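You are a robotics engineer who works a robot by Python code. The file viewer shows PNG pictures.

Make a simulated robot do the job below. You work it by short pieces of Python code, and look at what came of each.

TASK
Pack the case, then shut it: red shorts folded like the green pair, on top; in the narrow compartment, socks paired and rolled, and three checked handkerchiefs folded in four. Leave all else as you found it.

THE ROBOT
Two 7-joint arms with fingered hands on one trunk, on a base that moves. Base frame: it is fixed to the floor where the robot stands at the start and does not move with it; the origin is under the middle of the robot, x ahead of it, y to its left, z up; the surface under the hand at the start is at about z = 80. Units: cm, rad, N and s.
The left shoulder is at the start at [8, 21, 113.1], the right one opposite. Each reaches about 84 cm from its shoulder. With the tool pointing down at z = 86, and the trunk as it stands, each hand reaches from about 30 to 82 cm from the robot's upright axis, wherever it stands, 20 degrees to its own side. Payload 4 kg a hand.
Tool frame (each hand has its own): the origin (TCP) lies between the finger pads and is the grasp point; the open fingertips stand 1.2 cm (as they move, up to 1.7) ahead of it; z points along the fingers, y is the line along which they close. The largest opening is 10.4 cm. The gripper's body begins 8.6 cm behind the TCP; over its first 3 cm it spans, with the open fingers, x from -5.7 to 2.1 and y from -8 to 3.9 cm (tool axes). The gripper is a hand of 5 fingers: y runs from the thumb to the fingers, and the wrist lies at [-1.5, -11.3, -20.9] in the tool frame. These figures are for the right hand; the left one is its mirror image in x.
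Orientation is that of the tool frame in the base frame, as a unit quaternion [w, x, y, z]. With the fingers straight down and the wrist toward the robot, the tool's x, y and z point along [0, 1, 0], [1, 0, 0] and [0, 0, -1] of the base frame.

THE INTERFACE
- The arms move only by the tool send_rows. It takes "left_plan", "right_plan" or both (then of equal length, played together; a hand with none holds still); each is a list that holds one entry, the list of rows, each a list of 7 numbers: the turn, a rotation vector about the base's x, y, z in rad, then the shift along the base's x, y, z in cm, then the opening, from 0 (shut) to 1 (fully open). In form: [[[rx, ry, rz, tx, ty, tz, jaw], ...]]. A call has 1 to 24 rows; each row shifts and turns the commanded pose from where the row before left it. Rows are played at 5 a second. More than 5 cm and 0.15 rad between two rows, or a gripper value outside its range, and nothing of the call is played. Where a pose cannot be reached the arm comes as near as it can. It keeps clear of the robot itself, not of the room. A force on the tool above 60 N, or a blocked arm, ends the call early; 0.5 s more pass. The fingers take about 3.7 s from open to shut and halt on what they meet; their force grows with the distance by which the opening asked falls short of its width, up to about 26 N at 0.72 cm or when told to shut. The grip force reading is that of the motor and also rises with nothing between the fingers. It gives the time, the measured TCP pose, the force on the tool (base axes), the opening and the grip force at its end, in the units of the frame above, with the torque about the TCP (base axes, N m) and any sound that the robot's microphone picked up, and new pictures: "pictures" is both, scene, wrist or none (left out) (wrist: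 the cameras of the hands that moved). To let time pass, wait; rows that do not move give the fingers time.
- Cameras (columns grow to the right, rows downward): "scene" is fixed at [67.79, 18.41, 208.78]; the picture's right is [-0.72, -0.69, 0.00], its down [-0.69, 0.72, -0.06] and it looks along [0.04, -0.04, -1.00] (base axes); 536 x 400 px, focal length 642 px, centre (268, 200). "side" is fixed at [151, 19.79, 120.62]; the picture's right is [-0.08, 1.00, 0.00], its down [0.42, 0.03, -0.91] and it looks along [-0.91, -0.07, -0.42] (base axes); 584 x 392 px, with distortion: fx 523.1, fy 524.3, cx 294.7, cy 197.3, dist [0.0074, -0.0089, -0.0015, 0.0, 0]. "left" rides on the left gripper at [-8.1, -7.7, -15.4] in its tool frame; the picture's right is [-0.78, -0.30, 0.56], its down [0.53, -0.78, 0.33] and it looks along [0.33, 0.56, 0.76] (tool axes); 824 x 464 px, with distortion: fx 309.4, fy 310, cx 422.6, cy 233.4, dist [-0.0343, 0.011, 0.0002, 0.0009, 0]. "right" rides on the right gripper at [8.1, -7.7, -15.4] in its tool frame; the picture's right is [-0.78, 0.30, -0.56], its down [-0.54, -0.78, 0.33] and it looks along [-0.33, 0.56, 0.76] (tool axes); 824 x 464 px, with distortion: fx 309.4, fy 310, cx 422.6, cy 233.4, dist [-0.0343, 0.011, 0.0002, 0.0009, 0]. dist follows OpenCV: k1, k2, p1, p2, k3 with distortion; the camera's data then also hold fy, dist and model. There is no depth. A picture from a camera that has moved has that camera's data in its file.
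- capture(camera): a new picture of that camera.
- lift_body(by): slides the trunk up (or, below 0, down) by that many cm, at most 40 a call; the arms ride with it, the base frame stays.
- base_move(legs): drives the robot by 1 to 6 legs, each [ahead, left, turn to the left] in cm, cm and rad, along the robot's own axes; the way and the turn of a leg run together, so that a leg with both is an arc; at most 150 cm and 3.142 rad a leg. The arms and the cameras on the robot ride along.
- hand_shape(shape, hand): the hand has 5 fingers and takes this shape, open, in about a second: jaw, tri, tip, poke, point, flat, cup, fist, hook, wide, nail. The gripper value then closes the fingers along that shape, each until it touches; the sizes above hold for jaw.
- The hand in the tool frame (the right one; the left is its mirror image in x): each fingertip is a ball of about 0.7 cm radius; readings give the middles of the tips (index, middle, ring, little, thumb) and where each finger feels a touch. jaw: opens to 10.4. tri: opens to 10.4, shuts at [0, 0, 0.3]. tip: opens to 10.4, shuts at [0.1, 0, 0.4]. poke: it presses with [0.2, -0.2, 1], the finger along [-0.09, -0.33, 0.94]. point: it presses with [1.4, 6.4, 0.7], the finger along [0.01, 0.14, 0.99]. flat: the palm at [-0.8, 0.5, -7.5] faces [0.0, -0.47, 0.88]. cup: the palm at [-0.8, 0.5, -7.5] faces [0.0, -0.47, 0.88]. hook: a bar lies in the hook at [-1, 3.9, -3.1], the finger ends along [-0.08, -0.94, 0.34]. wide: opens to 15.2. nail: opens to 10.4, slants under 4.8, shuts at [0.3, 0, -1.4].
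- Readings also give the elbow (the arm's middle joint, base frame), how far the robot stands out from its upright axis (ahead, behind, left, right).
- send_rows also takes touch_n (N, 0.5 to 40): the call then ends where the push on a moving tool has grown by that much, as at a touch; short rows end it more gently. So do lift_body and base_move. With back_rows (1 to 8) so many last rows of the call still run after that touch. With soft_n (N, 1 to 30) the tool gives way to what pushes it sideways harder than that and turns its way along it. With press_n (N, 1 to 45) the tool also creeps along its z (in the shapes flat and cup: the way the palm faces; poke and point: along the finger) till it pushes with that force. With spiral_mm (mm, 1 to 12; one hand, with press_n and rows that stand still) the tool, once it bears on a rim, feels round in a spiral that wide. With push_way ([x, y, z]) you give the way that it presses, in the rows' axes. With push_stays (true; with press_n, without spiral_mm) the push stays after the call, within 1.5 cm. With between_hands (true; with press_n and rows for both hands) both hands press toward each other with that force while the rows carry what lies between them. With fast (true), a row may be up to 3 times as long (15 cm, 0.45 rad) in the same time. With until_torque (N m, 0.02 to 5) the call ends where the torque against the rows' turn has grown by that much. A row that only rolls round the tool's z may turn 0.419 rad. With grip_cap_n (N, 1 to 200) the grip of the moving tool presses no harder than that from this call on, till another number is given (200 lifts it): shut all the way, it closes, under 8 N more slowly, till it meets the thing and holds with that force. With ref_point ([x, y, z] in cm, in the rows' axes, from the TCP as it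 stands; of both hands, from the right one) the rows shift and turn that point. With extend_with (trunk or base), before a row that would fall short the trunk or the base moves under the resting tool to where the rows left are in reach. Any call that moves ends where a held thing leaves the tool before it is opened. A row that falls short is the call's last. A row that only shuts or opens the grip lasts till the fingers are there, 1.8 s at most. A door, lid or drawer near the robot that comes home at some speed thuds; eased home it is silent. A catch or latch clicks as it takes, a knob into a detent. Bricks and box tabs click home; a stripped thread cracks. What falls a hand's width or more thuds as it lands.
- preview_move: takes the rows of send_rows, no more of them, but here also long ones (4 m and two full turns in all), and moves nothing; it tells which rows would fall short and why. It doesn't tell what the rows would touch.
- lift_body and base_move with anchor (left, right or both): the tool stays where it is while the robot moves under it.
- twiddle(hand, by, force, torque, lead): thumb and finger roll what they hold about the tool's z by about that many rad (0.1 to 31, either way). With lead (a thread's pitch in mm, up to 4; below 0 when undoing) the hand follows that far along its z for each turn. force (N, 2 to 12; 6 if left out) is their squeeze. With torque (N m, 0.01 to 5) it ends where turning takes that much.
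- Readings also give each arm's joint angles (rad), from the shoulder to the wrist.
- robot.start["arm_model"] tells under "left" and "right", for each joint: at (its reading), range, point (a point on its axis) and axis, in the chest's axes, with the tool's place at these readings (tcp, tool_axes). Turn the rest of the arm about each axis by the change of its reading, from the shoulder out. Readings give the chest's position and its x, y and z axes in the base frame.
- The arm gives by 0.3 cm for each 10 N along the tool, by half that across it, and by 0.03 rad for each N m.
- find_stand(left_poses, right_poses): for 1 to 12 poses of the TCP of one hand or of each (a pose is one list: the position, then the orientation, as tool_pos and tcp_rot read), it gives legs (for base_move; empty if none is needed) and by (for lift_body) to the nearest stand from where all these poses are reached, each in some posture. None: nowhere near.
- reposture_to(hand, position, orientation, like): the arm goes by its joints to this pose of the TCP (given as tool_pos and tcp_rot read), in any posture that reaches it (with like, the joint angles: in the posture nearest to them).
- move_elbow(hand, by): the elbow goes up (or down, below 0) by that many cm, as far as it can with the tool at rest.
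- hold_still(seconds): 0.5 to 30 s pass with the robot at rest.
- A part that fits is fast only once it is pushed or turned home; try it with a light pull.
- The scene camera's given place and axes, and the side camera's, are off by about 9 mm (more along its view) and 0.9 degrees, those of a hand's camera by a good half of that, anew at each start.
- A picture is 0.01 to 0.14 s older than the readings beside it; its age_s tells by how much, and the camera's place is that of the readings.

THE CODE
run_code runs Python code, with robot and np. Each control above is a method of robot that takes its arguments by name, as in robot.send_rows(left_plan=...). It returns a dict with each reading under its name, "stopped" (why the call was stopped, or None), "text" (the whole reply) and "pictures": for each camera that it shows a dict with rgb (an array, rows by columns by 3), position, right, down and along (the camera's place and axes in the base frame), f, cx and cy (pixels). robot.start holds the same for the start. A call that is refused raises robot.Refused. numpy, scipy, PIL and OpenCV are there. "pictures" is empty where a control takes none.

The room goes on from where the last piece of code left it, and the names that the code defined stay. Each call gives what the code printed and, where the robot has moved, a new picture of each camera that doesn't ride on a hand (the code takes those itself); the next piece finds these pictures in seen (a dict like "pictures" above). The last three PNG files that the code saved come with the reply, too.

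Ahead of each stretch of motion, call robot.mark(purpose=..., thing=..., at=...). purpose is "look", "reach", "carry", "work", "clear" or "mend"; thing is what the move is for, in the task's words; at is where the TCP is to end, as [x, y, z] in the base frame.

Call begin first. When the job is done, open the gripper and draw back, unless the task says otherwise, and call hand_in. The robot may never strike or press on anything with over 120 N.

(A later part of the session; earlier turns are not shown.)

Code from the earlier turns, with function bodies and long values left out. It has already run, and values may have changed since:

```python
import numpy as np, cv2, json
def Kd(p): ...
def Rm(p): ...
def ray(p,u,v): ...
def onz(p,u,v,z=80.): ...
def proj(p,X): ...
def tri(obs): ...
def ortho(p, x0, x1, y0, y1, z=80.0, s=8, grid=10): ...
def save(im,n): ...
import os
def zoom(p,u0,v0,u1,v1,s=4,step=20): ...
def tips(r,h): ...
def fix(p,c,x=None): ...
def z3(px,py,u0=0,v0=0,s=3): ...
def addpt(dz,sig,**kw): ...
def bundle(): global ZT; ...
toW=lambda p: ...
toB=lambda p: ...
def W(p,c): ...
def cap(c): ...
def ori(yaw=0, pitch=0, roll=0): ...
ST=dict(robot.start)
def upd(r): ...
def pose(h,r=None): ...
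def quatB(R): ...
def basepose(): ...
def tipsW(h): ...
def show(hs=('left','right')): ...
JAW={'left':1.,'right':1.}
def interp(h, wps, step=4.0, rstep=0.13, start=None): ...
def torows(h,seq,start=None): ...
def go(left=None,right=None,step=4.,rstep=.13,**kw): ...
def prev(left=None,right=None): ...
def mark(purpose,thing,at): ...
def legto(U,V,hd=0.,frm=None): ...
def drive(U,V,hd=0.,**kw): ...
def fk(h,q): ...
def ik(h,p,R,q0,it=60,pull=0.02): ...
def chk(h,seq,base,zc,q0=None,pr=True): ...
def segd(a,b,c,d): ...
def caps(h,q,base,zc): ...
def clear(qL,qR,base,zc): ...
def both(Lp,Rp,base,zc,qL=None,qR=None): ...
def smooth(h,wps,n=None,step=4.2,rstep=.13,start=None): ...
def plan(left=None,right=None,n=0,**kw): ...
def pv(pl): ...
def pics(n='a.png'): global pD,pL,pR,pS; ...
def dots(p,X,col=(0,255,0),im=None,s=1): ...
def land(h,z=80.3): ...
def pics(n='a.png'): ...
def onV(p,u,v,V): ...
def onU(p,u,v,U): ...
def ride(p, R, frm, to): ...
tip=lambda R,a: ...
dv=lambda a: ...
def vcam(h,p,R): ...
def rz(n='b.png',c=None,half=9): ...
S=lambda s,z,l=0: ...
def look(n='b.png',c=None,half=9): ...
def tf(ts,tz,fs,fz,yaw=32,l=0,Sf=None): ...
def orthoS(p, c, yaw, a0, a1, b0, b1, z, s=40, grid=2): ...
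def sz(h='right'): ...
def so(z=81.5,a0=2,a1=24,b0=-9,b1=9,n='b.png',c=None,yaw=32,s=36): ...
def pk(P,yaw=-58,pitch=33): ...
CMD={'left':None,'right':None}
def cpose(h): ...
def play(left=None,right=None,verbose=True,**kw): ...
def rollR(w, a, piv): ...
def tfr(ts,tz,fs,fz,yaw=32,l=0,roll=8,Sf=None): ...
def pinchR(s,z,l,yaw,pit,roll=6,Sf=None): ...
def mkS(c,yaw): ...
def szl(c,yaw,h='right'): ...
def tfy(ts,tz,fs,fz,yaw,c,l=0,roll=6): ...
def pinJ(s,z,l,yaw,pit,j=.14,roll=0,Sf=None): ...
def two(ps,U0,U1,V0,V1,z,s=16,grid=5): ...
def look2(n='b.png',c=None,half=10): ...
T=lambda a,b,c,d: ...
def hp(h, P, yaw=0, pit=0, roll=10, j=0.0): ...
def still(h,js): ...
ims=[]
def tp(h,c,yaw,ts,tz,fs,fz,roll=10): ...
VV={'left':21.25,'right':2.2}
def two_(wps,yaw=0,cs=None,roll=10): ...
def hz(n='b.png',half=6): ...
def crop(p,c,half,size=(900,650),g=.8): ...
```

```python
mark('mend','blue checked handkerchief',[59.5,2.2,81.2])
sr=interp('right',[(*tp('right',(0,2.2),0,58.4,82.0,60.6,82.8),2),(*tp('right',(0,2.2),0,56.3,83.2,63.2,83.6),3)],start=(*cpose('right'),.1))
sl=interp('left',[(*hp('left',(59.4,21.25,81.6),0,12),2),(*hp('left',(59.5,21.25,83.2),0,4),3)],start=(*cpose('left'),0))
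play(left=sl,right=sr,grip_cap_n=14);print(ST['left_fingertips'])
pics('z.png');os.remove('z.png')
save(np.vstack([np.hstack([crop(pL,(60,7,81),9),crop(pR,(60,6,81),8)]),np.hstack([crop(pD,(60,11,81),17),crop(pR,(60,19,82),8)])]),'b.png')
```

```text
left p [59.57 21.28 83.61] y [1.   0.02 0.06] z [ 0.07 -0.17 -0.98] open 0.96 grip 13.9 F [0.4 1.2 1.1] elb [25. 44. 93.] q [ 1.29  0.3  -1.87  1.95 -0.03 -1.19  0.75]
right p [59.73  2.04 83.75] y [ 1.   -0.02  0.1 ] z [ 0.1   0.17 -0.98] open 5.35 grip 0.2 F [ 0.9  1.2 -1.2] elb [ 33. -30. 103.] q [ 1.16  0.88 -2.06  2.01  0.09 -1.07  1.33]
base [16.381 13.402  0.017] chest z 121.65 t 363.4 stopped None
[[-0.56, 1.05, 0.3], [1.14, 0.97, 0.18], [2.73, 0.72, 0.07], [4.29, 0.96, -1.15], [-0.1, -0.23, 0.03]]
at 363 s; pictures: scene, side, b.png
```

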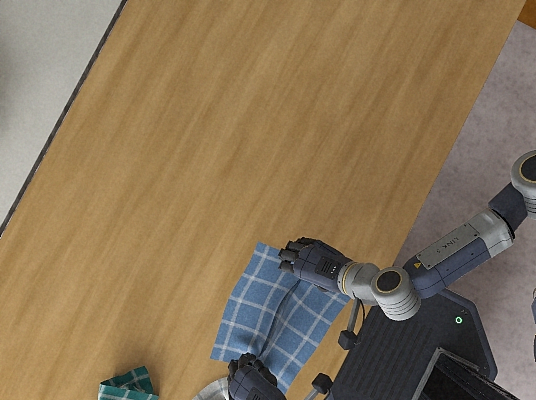

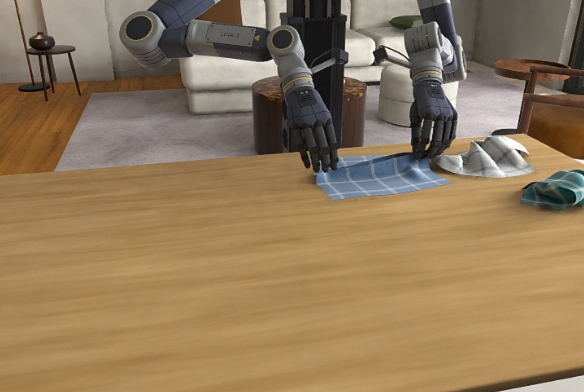

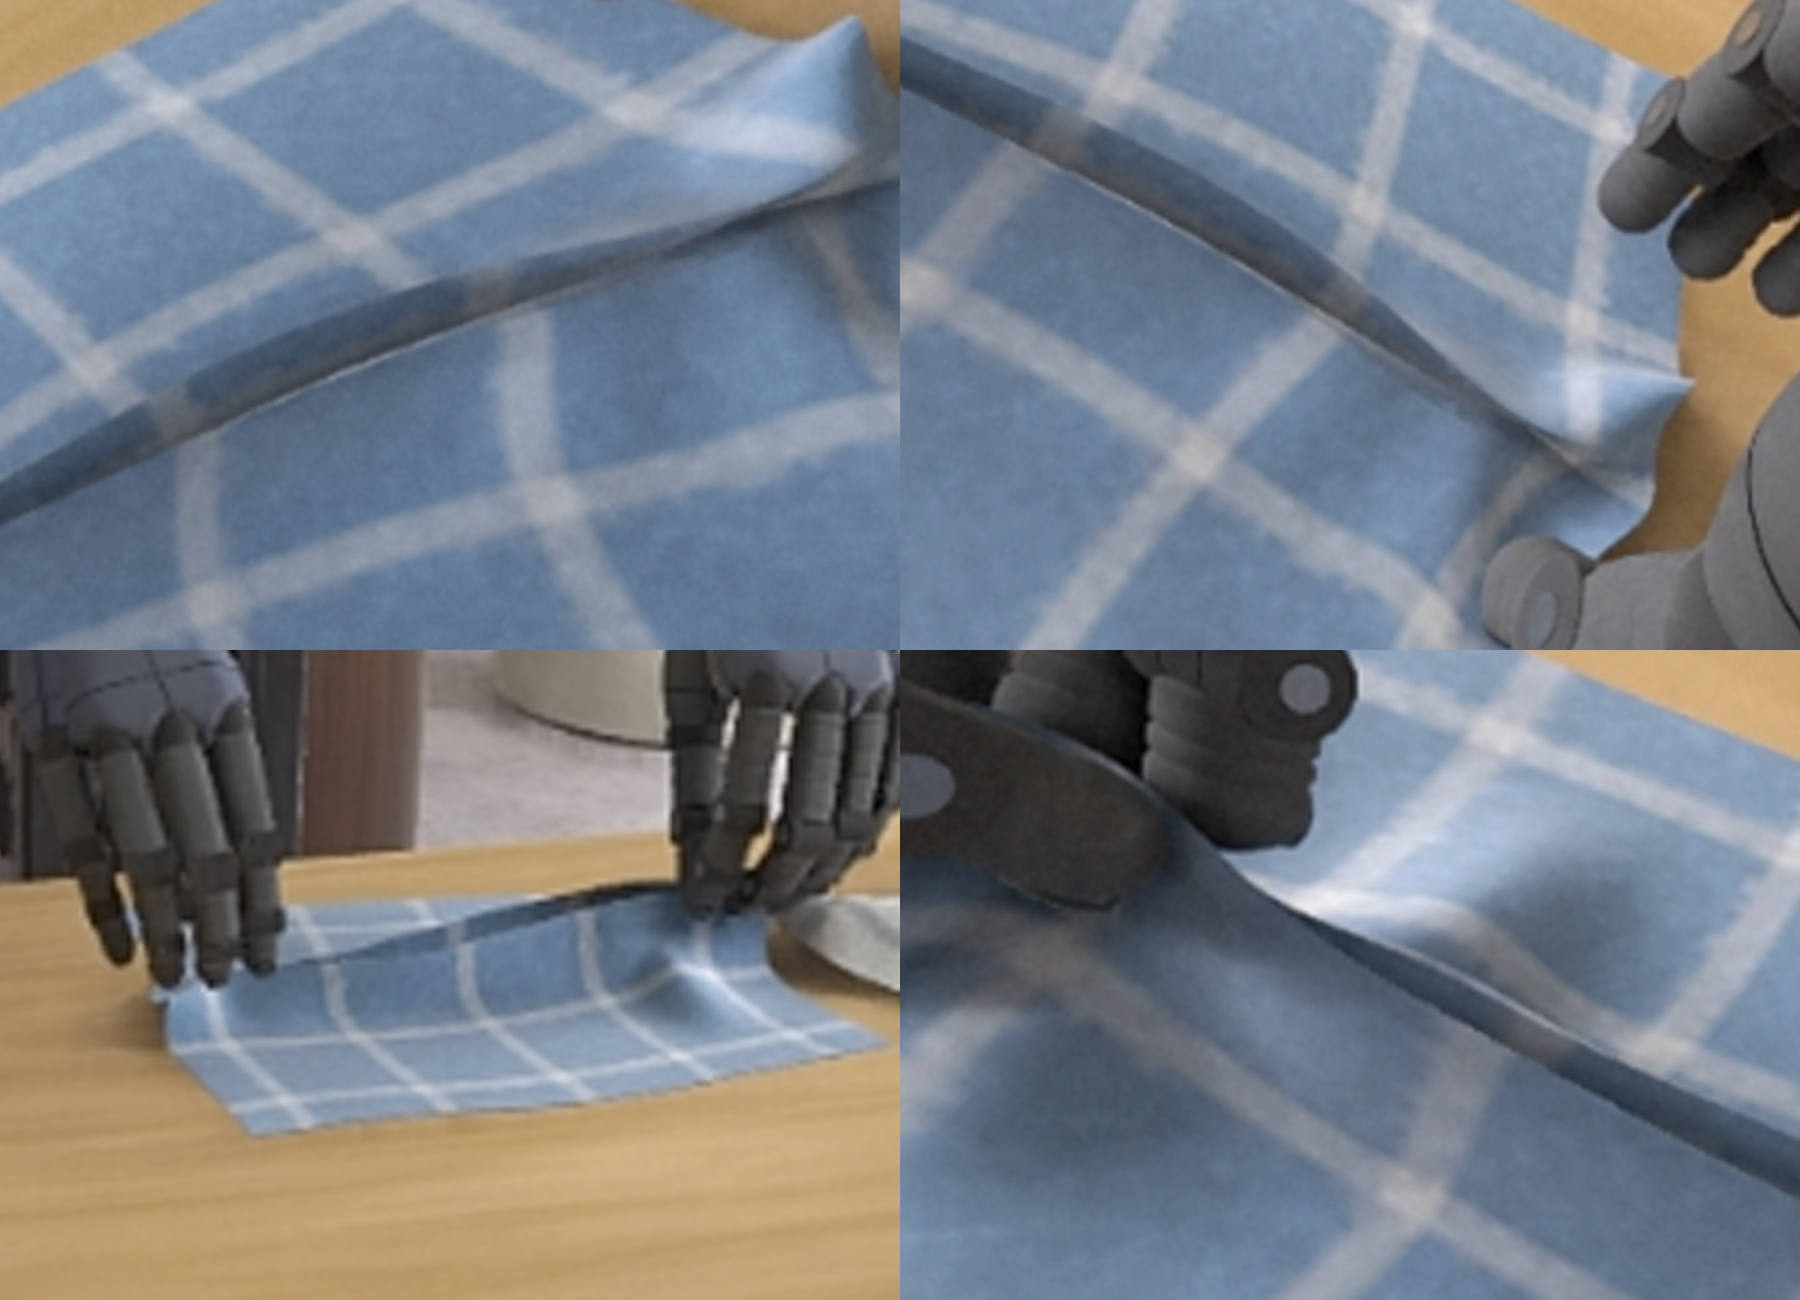

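```python
save(np.hstack([ortho(p,47,73,-4,14,80.3,33,1) for p in(pL,pR,pD)]),'c.png')
```

```text
at 363 s; pictures: c.png
```

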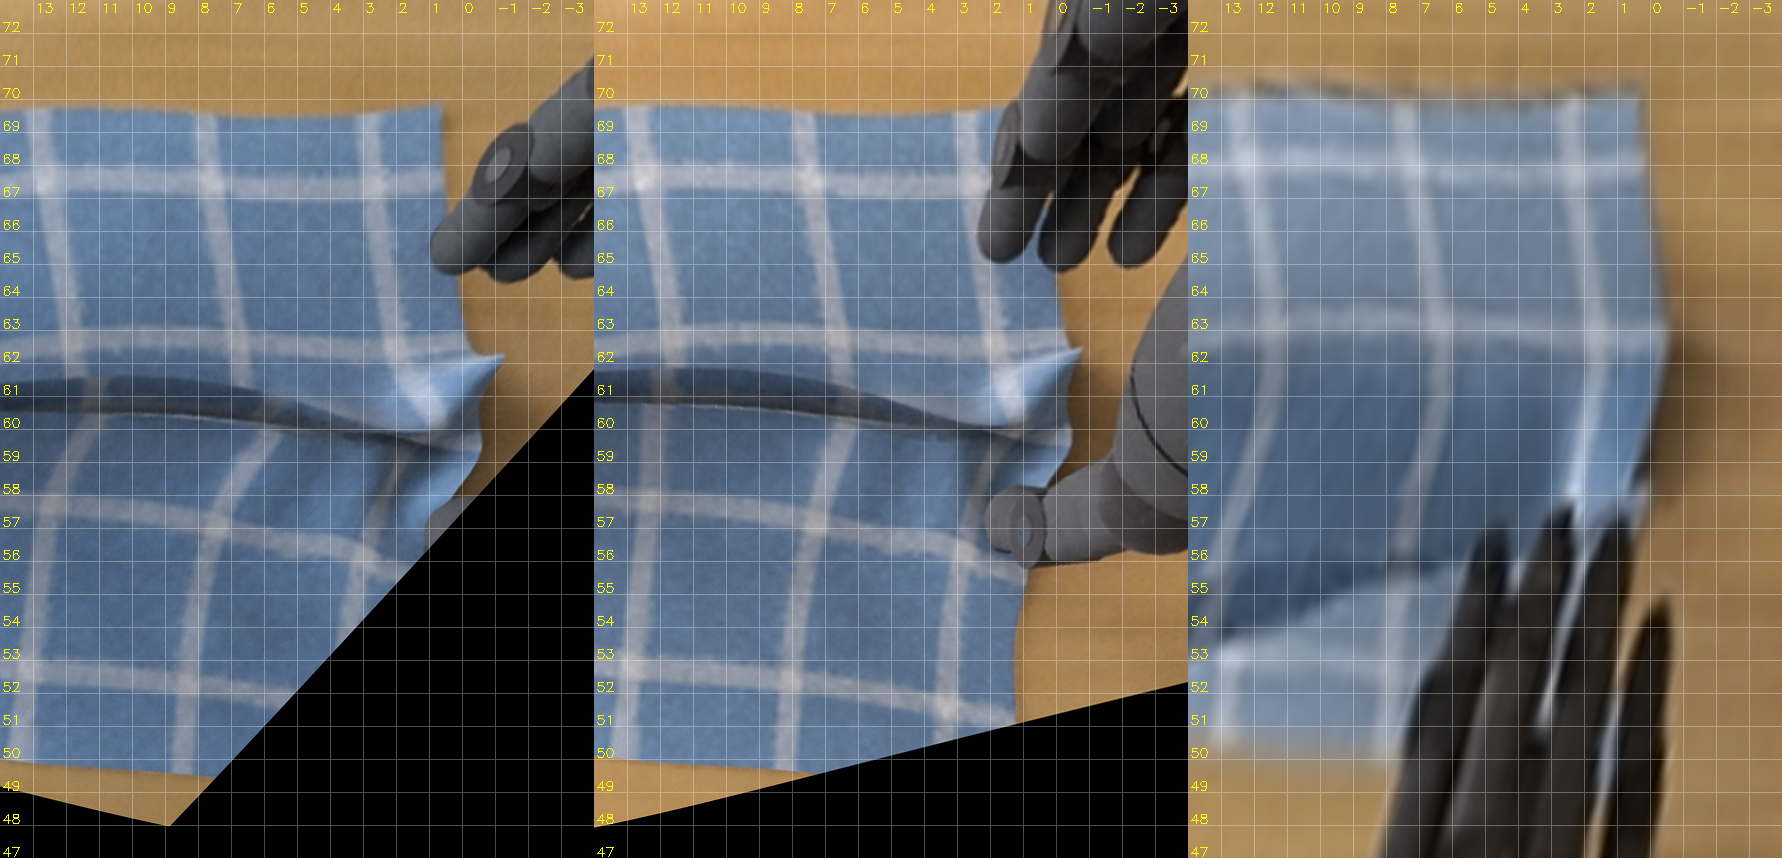

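```python
c=(0,3.9)
sr=interp('right',[(*tp('right',c,0,56.4,81.1,61.8,81.15),3),(*tp('right',c,0,58.35,81.15,59.85,81.2),8),(*tp('right',c,0,58.4,81.15,59.85,81.2),3)])
sr=[(p,R,j if i<len(sr)-3 else 0.) for i,(p,R,j) in enumerate(sr)]
pv({'right':sr});play(right=sr,grip_cap_n=14);print(ST['right_fingertips'])
pics('z.png');os.remove('z.png');hz()
```

```text
14 rows: every row is in reach
right fingertips at the last pose, as now bent (base frame): [[58.5, 22.1, 82.1], [59.0, 20.5, 81.8], [59.5, 18.9, 82.0], [59.9, 17.2, 82.9], [52.2, 19.9, 80.5]]
right p [59.01  3.79 81.59] y [ 0.97 -0.04  0.23] z [ 0.24  0.17 -0.96] open 0.0 grip 13.6 F [ 0.2  1.3 -0.8] elb [ 31. -28. 100.] q [ 1.24  0.75 -2.26  1.96 -0.29 -1.04  1.49]
base [16.381 13.402  0.017] chest z 121.65 t 366.7 stopped None
[[0.61, 0.25, 0.38], [-1.1, 0.19, 0.43], [-2.71, 0.07, 0.03], [-4.31, 0.19, -1.24], [-0.15, -0.17, 0.3]]
at 367 s; pictures: scene, side, b.png
```

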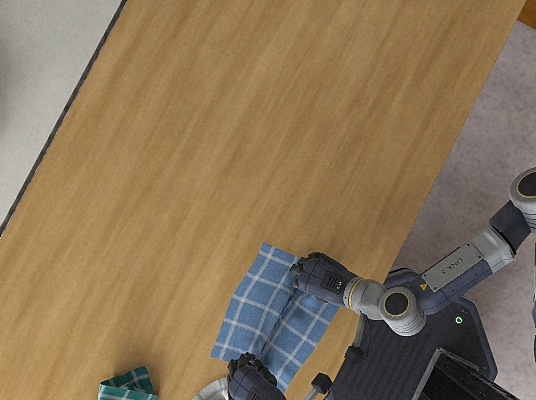

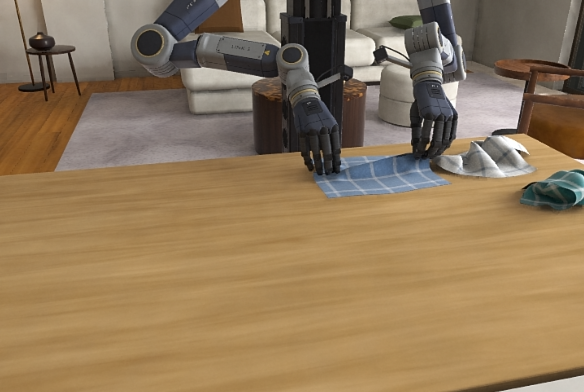

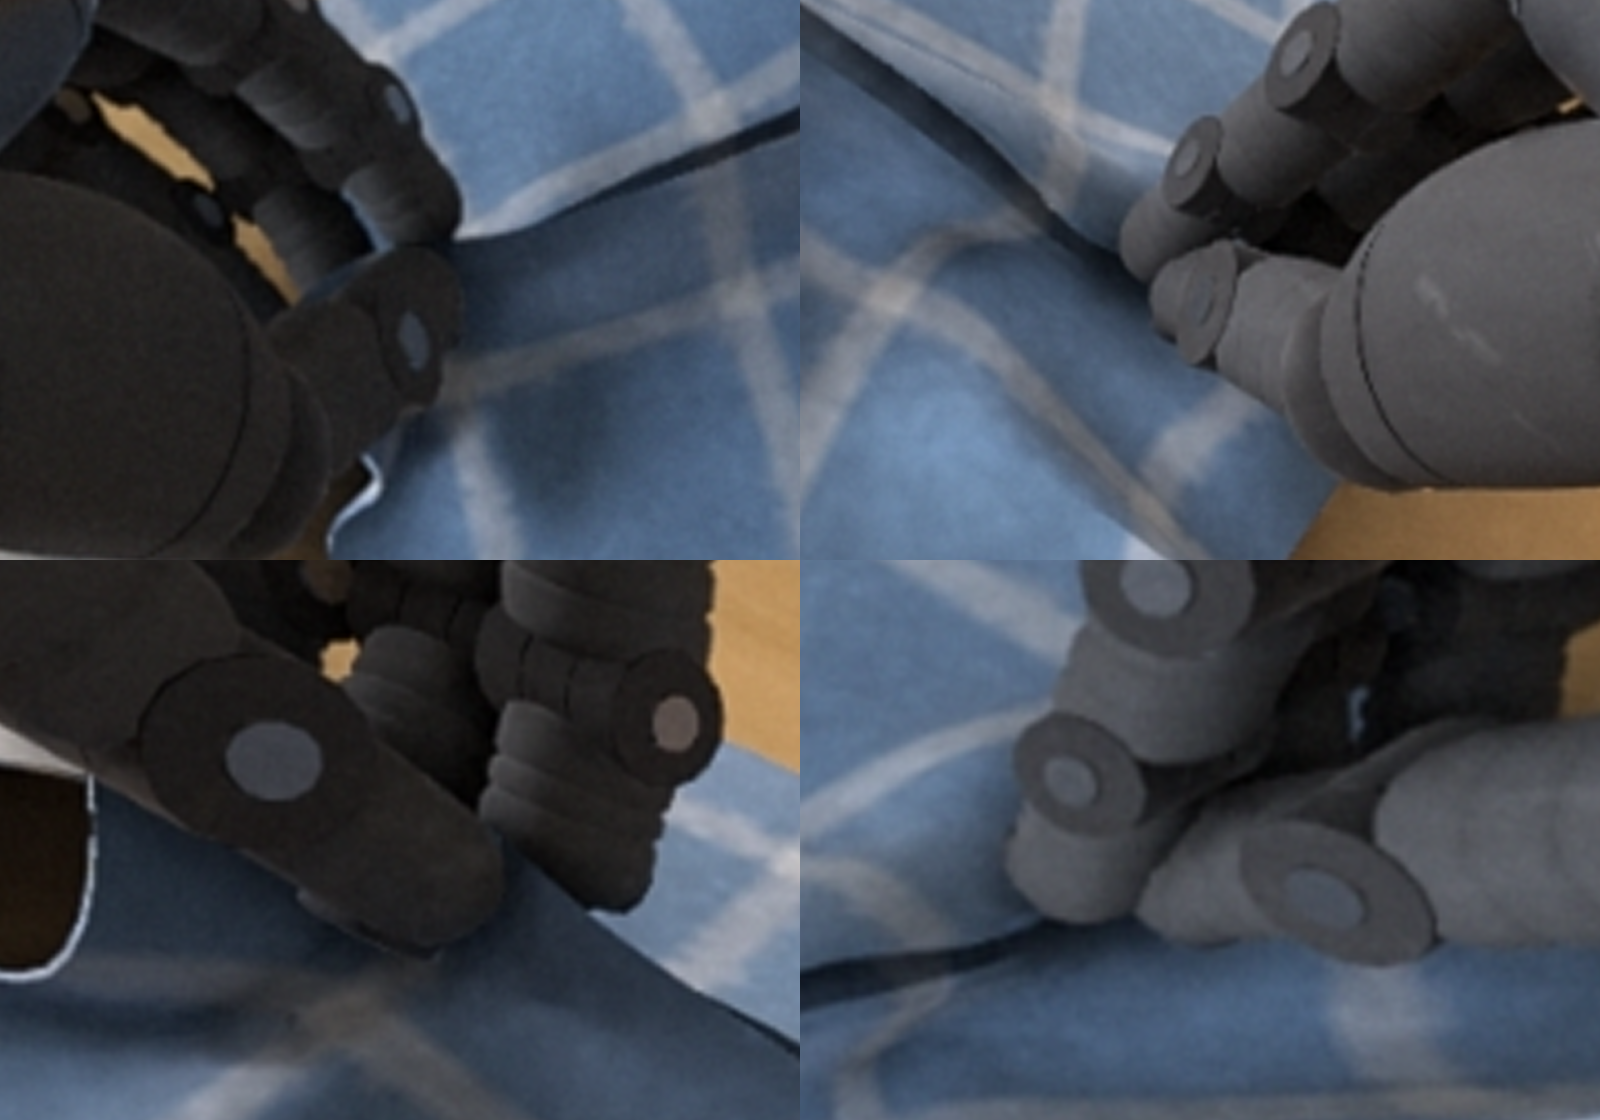

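```python
sr=interp('right',[(*hp('right',(59.2,3.8,83.4),0,6),3)])
play(right=sr);pics('z.png');os.remove('z.png')
save(np.vstack([np.hstack([crop(pL,(60,7,81),9),crop(pR,(60,6,81),8)]),np.hstack([crop(pD,(60,11,81),17),crop(pS,(60,8,82),14)])]),'b.png')
```

```text
right p [59.15  3.82 83.74] y [ 0.99 -0.02  0.1 ] z [ 0.1   0.17 -0.98] open 0.0 grip 8.4 F [ 0.   0.4 -1.1] elb [ 33. -28. 101.] q [ 1.13  0.81 -2.06  2.01  0.04 -1.13  1.33]
base [16.381 13.402  0.017] chest z 121.65 t 368.1 stopped None
at 368 s; pictures: scene, side, b.png
```

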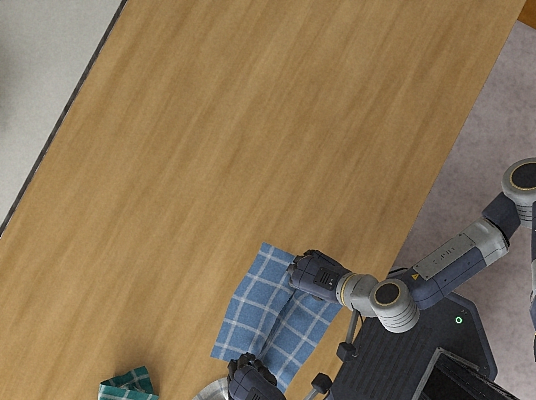

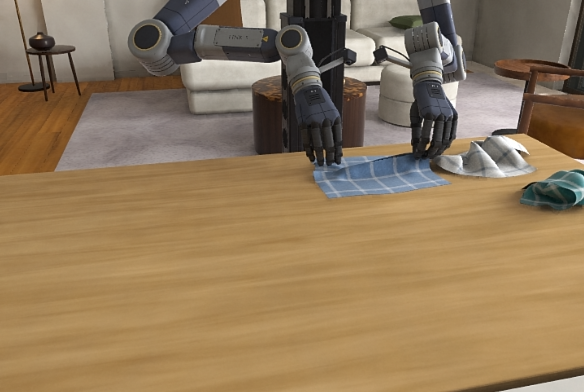

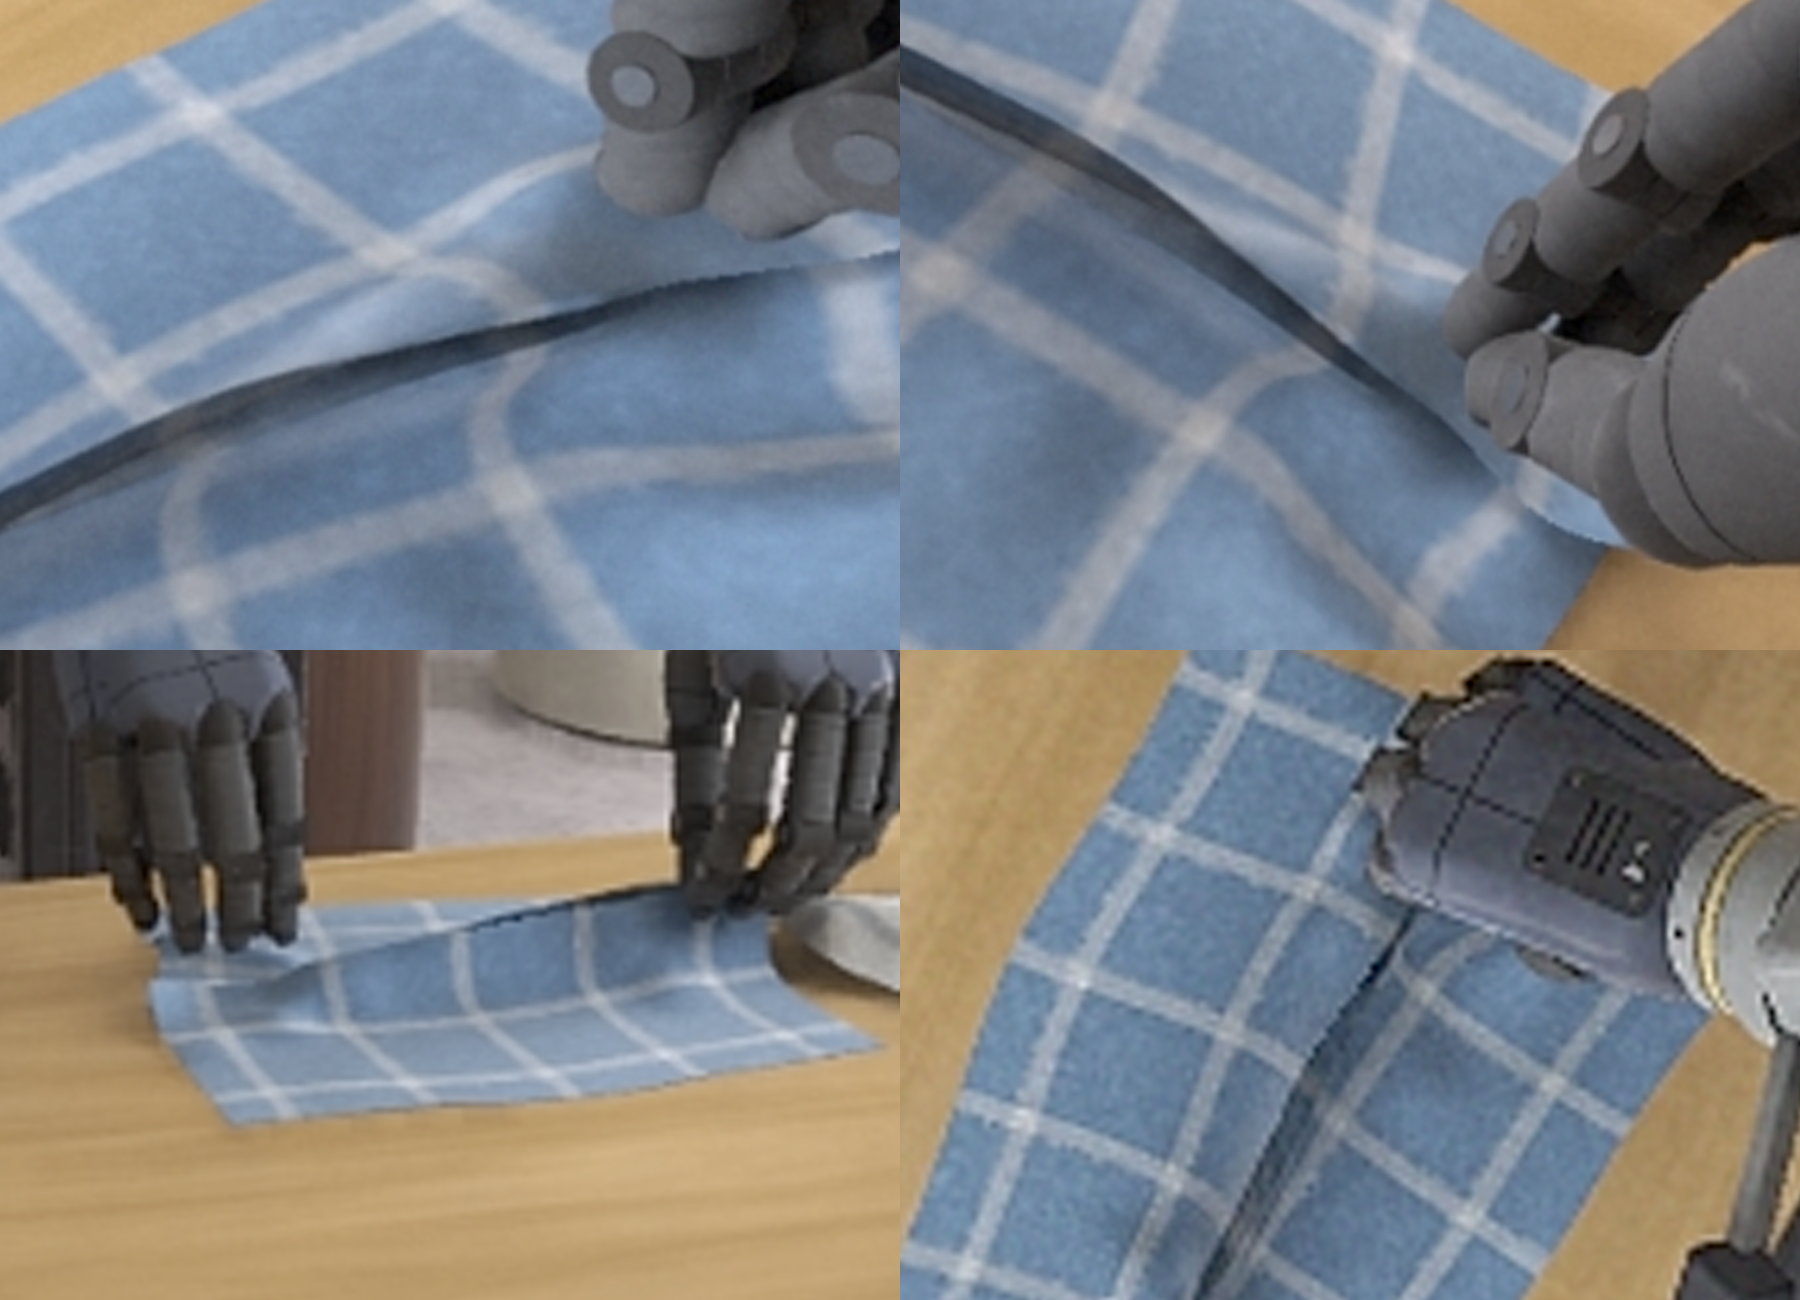

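```python
save(np.hstack([ortho(p,47,73,-4,14,80.3,33,1) for p in(pL,pR,pS)]),'c.png')
```

```text
at 368 s; pictures: c.png
```

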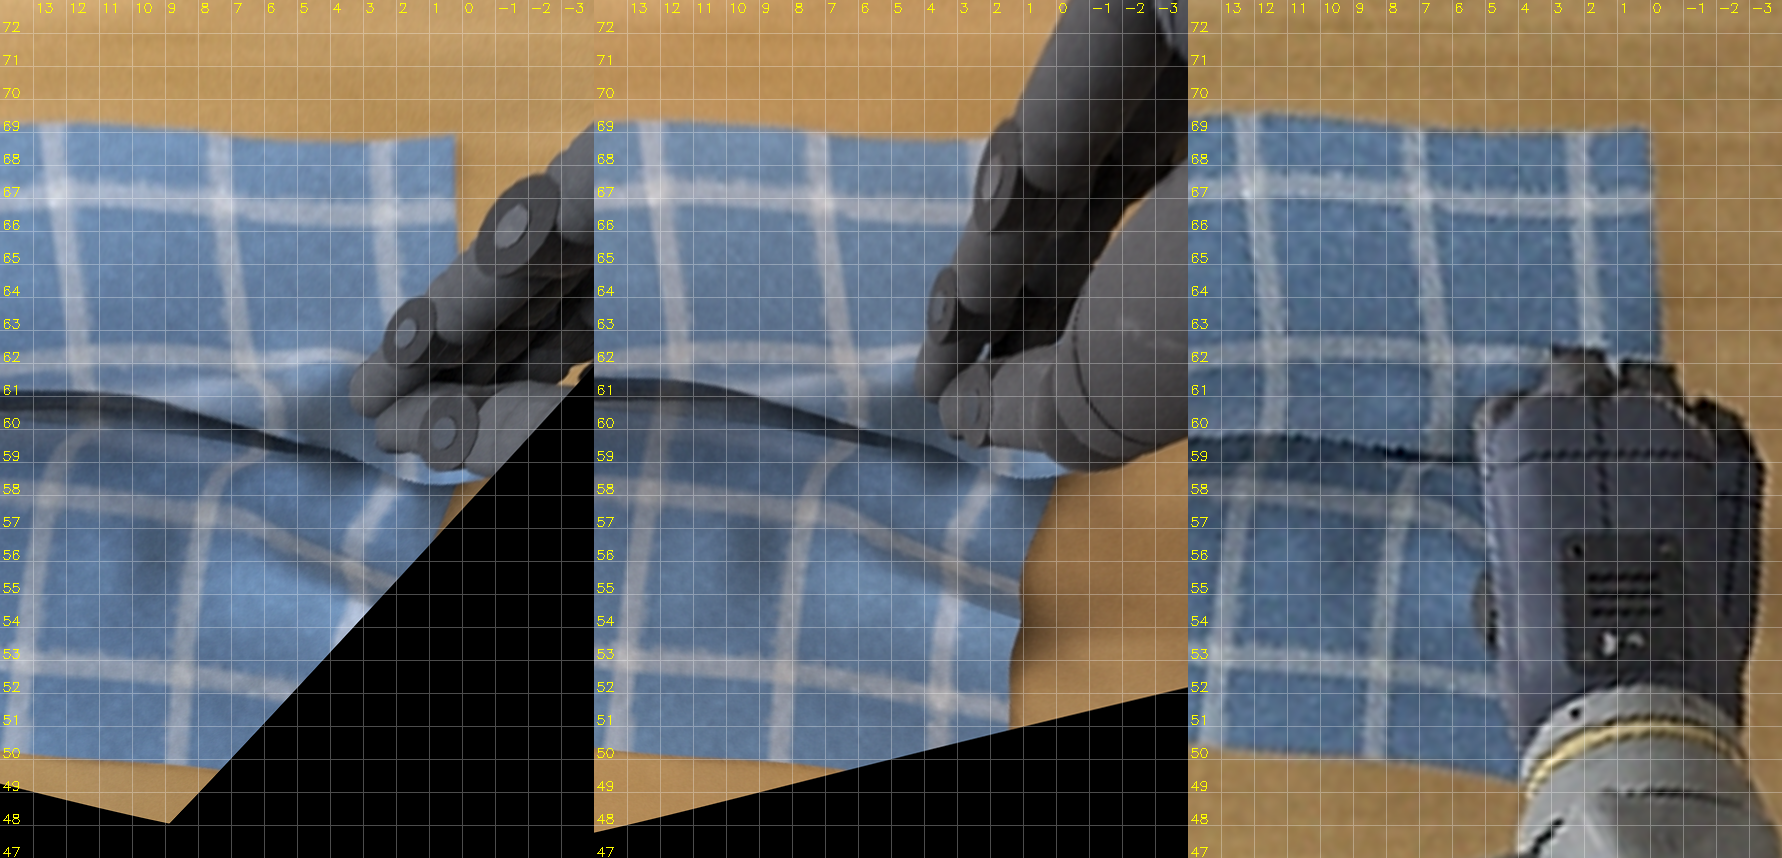

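```python
def lev(h,c,yaw,ts,fs,z=80.85,roll=10): return tp(h,c,yaw,ts,z+.008*(fs-ts),fs,z-.008*(fs-ts),roll)
c=(0,3.3)
sr=interp('right',[(*lev('right',c,0,56.3,61.6,83.0),3),(*lev('right',c,0,56.3,61.6,80.95),3)])
play(right=sr,verbose=False)
sr=interp('right',[(*lev('right',c,0,56.3,61.6,80.95),3),(*lev('right',c,0,53.9,64.0,80.95),7)],start=(*cpose('right'),JAW['right']))
play(right=sr,press_n=10);print(tipsW('right').round(2).tolist())
pics('z.png');os.remove('z.png')
save(np.hstack([ortho(p,45,73,-4,14,80.2,30,1) for p in(pL,pR,pS)]),'c.png')
```

```text
| right_touch: [-, [-1.55, 5.55, 1.09], -, -, -]
right p [58.94  3.5  81.24] y [ 1.   -0.    0.02] z [ 0.02  0.18 -0.98] open 8.83 grip 12.7 F [-0.2  1.4 10.7] elb [ 33. -29. 101.] q [ 1.11  0.83 -2.05  1.94  0.15 -1.07  1.29]
base [16.372 13.405  0.017] chest z 121.62 t 372.6 stopped None
[[63.42, 4.21, 80.99], [64.34, 2.5, 80.88], [63.64, 0.87, 80.84], [63.67, -1.04, 81.91], [53.86, 3.7, 80.63]]
at 373 s; pictures: scene, side, c.png
```

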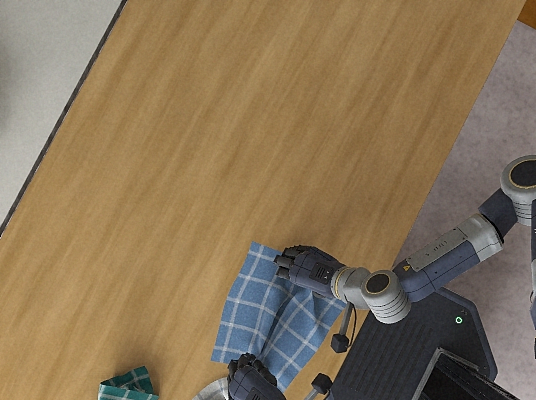

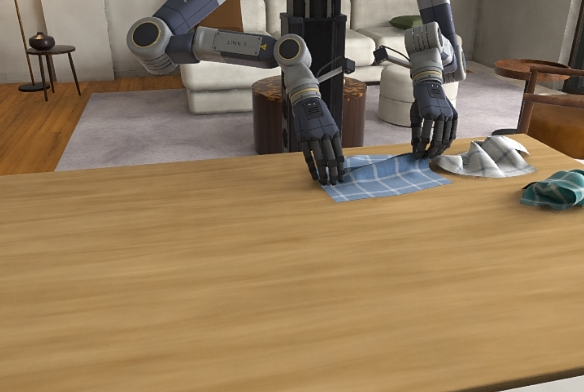

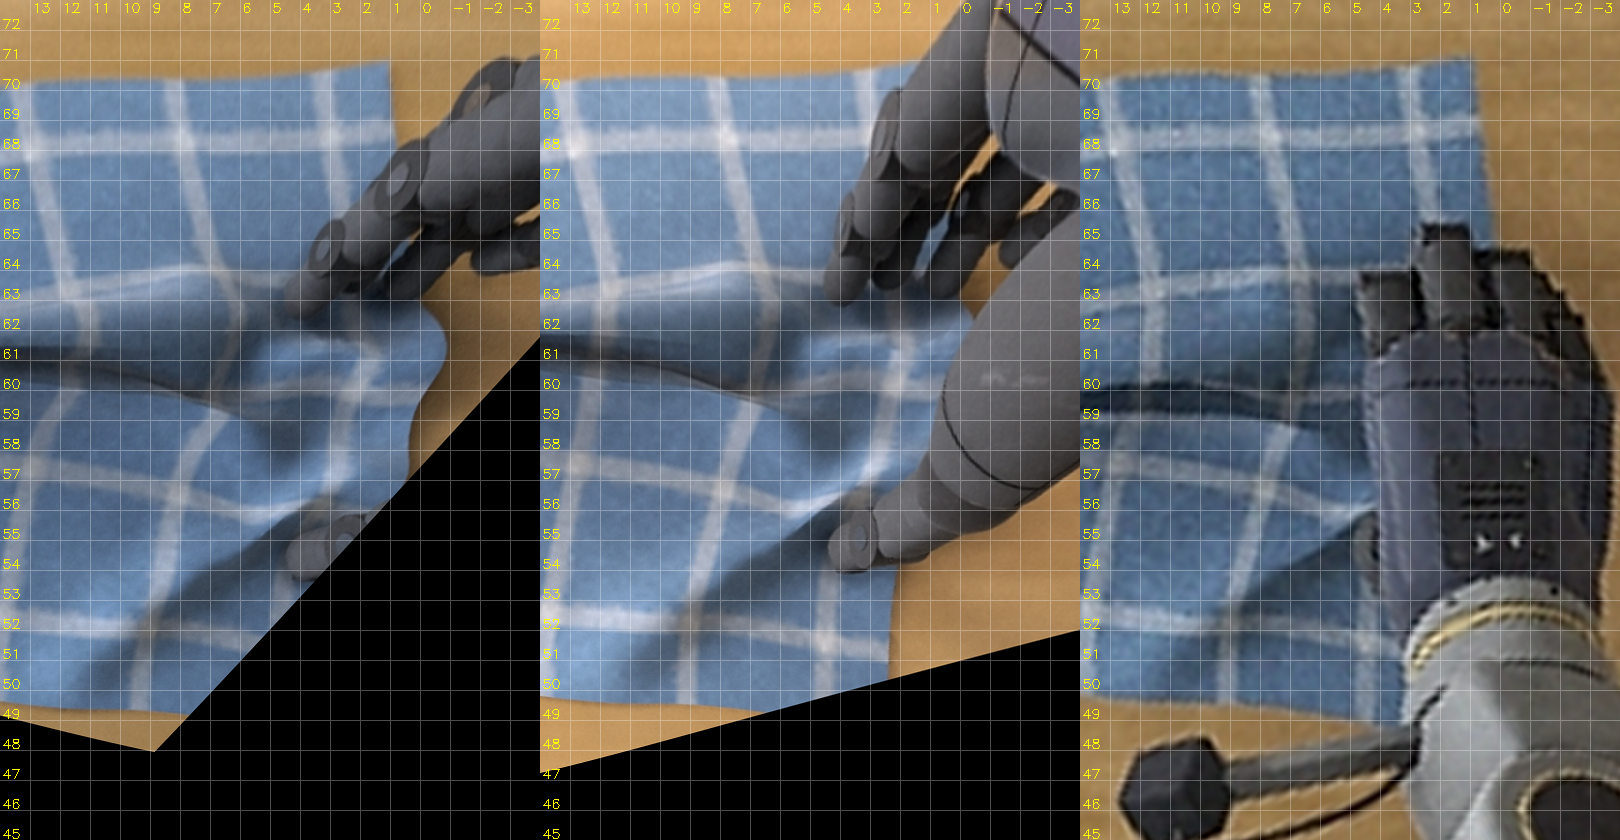

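```python
mark('mend','blue checked handkerchief',[53,3,85])
sl=interp('left',[(*hp('left',(59.4,21.25,81.6),0,4),2),(*lev('left',(0,21.25),0,56.6,62.2,81.25),4),(*lev('left',(0,21.25),0,56.2,62.6,85.5),2)],start=(*cpose('left'),.05))
sr=interp('right',[(*lev('right',(0,3.3),0,53.9,64,85.5),3)],start=(*cpose('right'),JAW['right']))
play(left=sl,right=sr,verbose=False)
B3=(6,9,0.)
for zc in(114,121.6,128):
    print(zc,[both(hp('left',(u,18,z),-8,pt,3)[:2],hp('right',(u,-2,z),8,pt,3)[:2],B3,zc)[0].tolist() for u,z,pt in[(43,79.5,58),(50,81,10),(52,108,15),(72,90,-5),(52,82,40)]])
pics('z.png');os.remove('z.png')
save(np.hstack([ortho(p,42,76,-5,30,80.1,17,5) for p in(pL,pR,pS)]),'c.png')
```

```text
STOPPED stopped in row 3 (right hand): the held thing left the tool; the commanded pose is now the measured one
114 [[8.61, 0.02, 91.45, 11.02, 0.02, 92.21, -3.67], [0.0, 0.48, 85.67, 0.0, 0.47, 93.16, 3.32], [0.0, 0.44, 117.39, 0.0, 0.45, 116.83, 3.55], [0.0, 0.7, 103.23, 0.0, 0.78, 106.22, 2.43], [0.0, 0.24, 94.34, 0.0, 0.21, 95.6, 4.17]]
121.6 [[8.47, 0.02, 99.15, 10.63, 0.02, 97.06, -3.56], [0.0, 0.53, 98.04, 0.0, 0.49, 100.1, 3.32], [0.0, 0.37, 117.6, 0.0, 0.36, 119.3, 3.55], [0.0, 0.83, 106.58, 0.0, 0.91, 109.66, 2.43], [0.0, 0.14, 100.21, 0.0, 0.11, 101.1, 4.17]]
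128 [[6.42, 0.02, 101.41, 8.05, 0.03, 102.71, -2.41], [0.0, 0.42, 104.21, 0.0, 0.38, 105.41, 3.32], [0.0, 0.36, 107.36, 0.0, 0.34, 118.11, 3.55], [0.0, 0.87, 110.45, 0.0, 0.88, 113.14, 2.43], [0.0, 0.11, 104.54, 0.0, 0.08, 105.24, 4.17]]
at 374 s; pictures: scene, side, c.png
```

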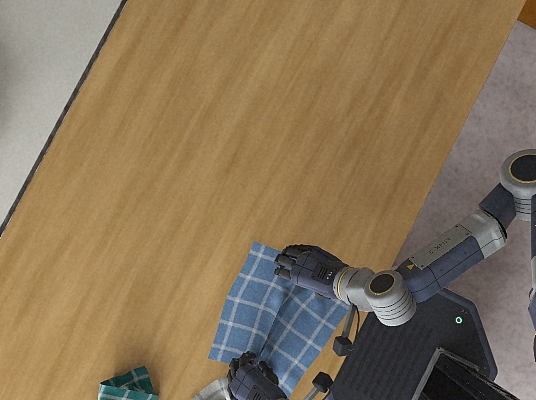

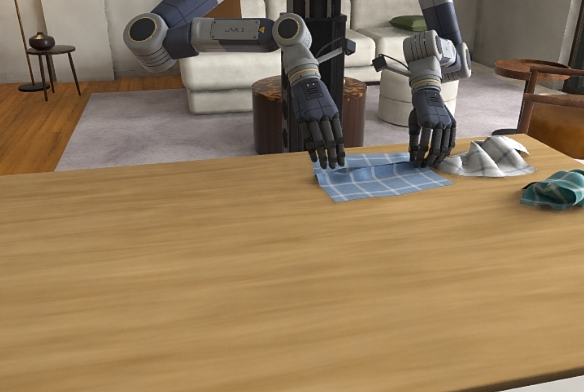

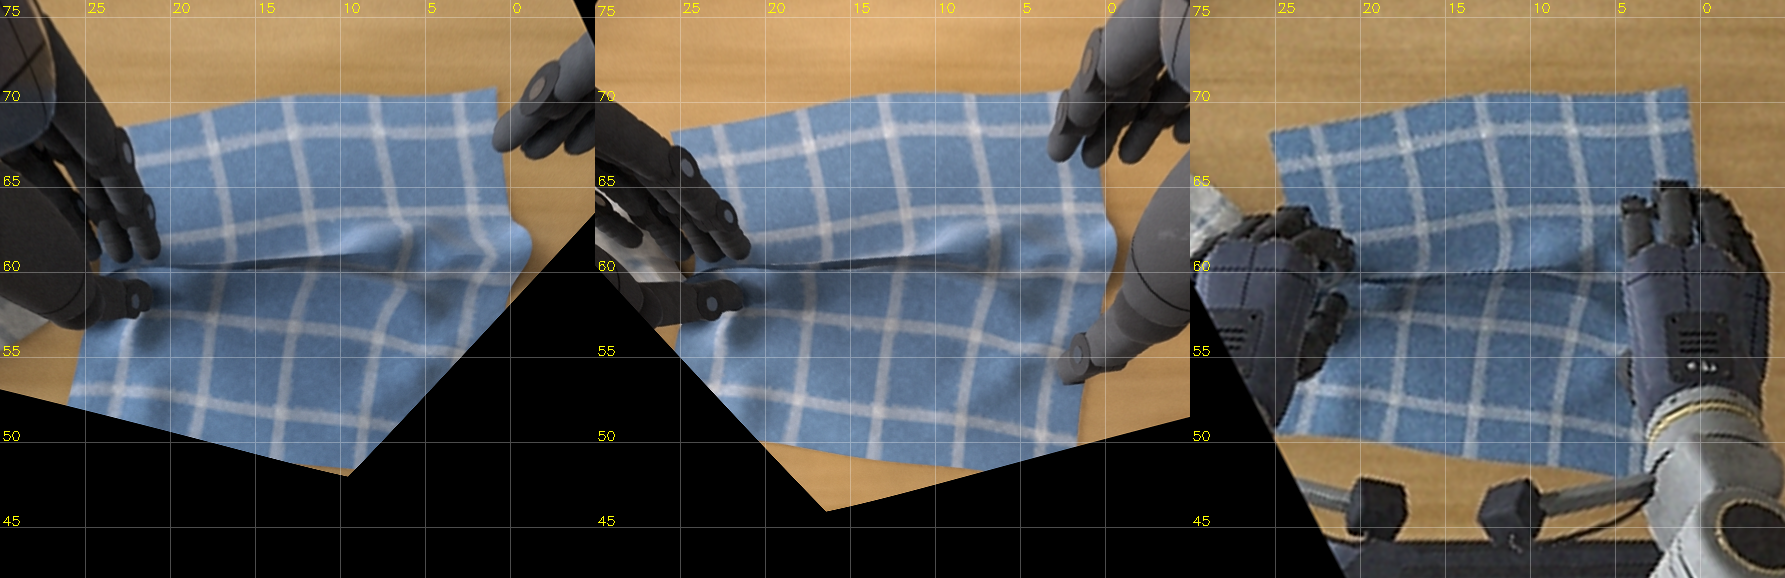

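```python
show()
import inspect
pics('a.png')
print(JAW,CMD)
```

```text
left p [59.38 21.35 81.9 ] y [1.   0.01 0.07] z [ 0.07 -0.17 -0.98] open 0.89 grip 0.1 F [0.7 1.4 1.2] elb [25. 45. 93.] q [ 1.34  0.34 -1.96  1.92 -0.04 -1.13  0.8 ]
right p [58.89  3.21 85.03] y [ 1.   -0.    0.01] z [ 0.01  0.17 -0.98] open 8.98 grip 0.0 F [ 0.2  0.8 -1.8] elb [ 35. -29. 102.] q [ 1.08  0.88 -1.94  2.03  0.26 -1.18  1.24]
base [16.381 13.402  0.017] chest z 121.61 t 374.0 stopped stopped in row 3 (right hand): the held thing left the tool; the commanded pose is now the measured one
{'left': 0.4760205219851637, 'right': 0.8317348872927751} {'left': None, 'right': None}
at 374 s; pictures: a.png
```

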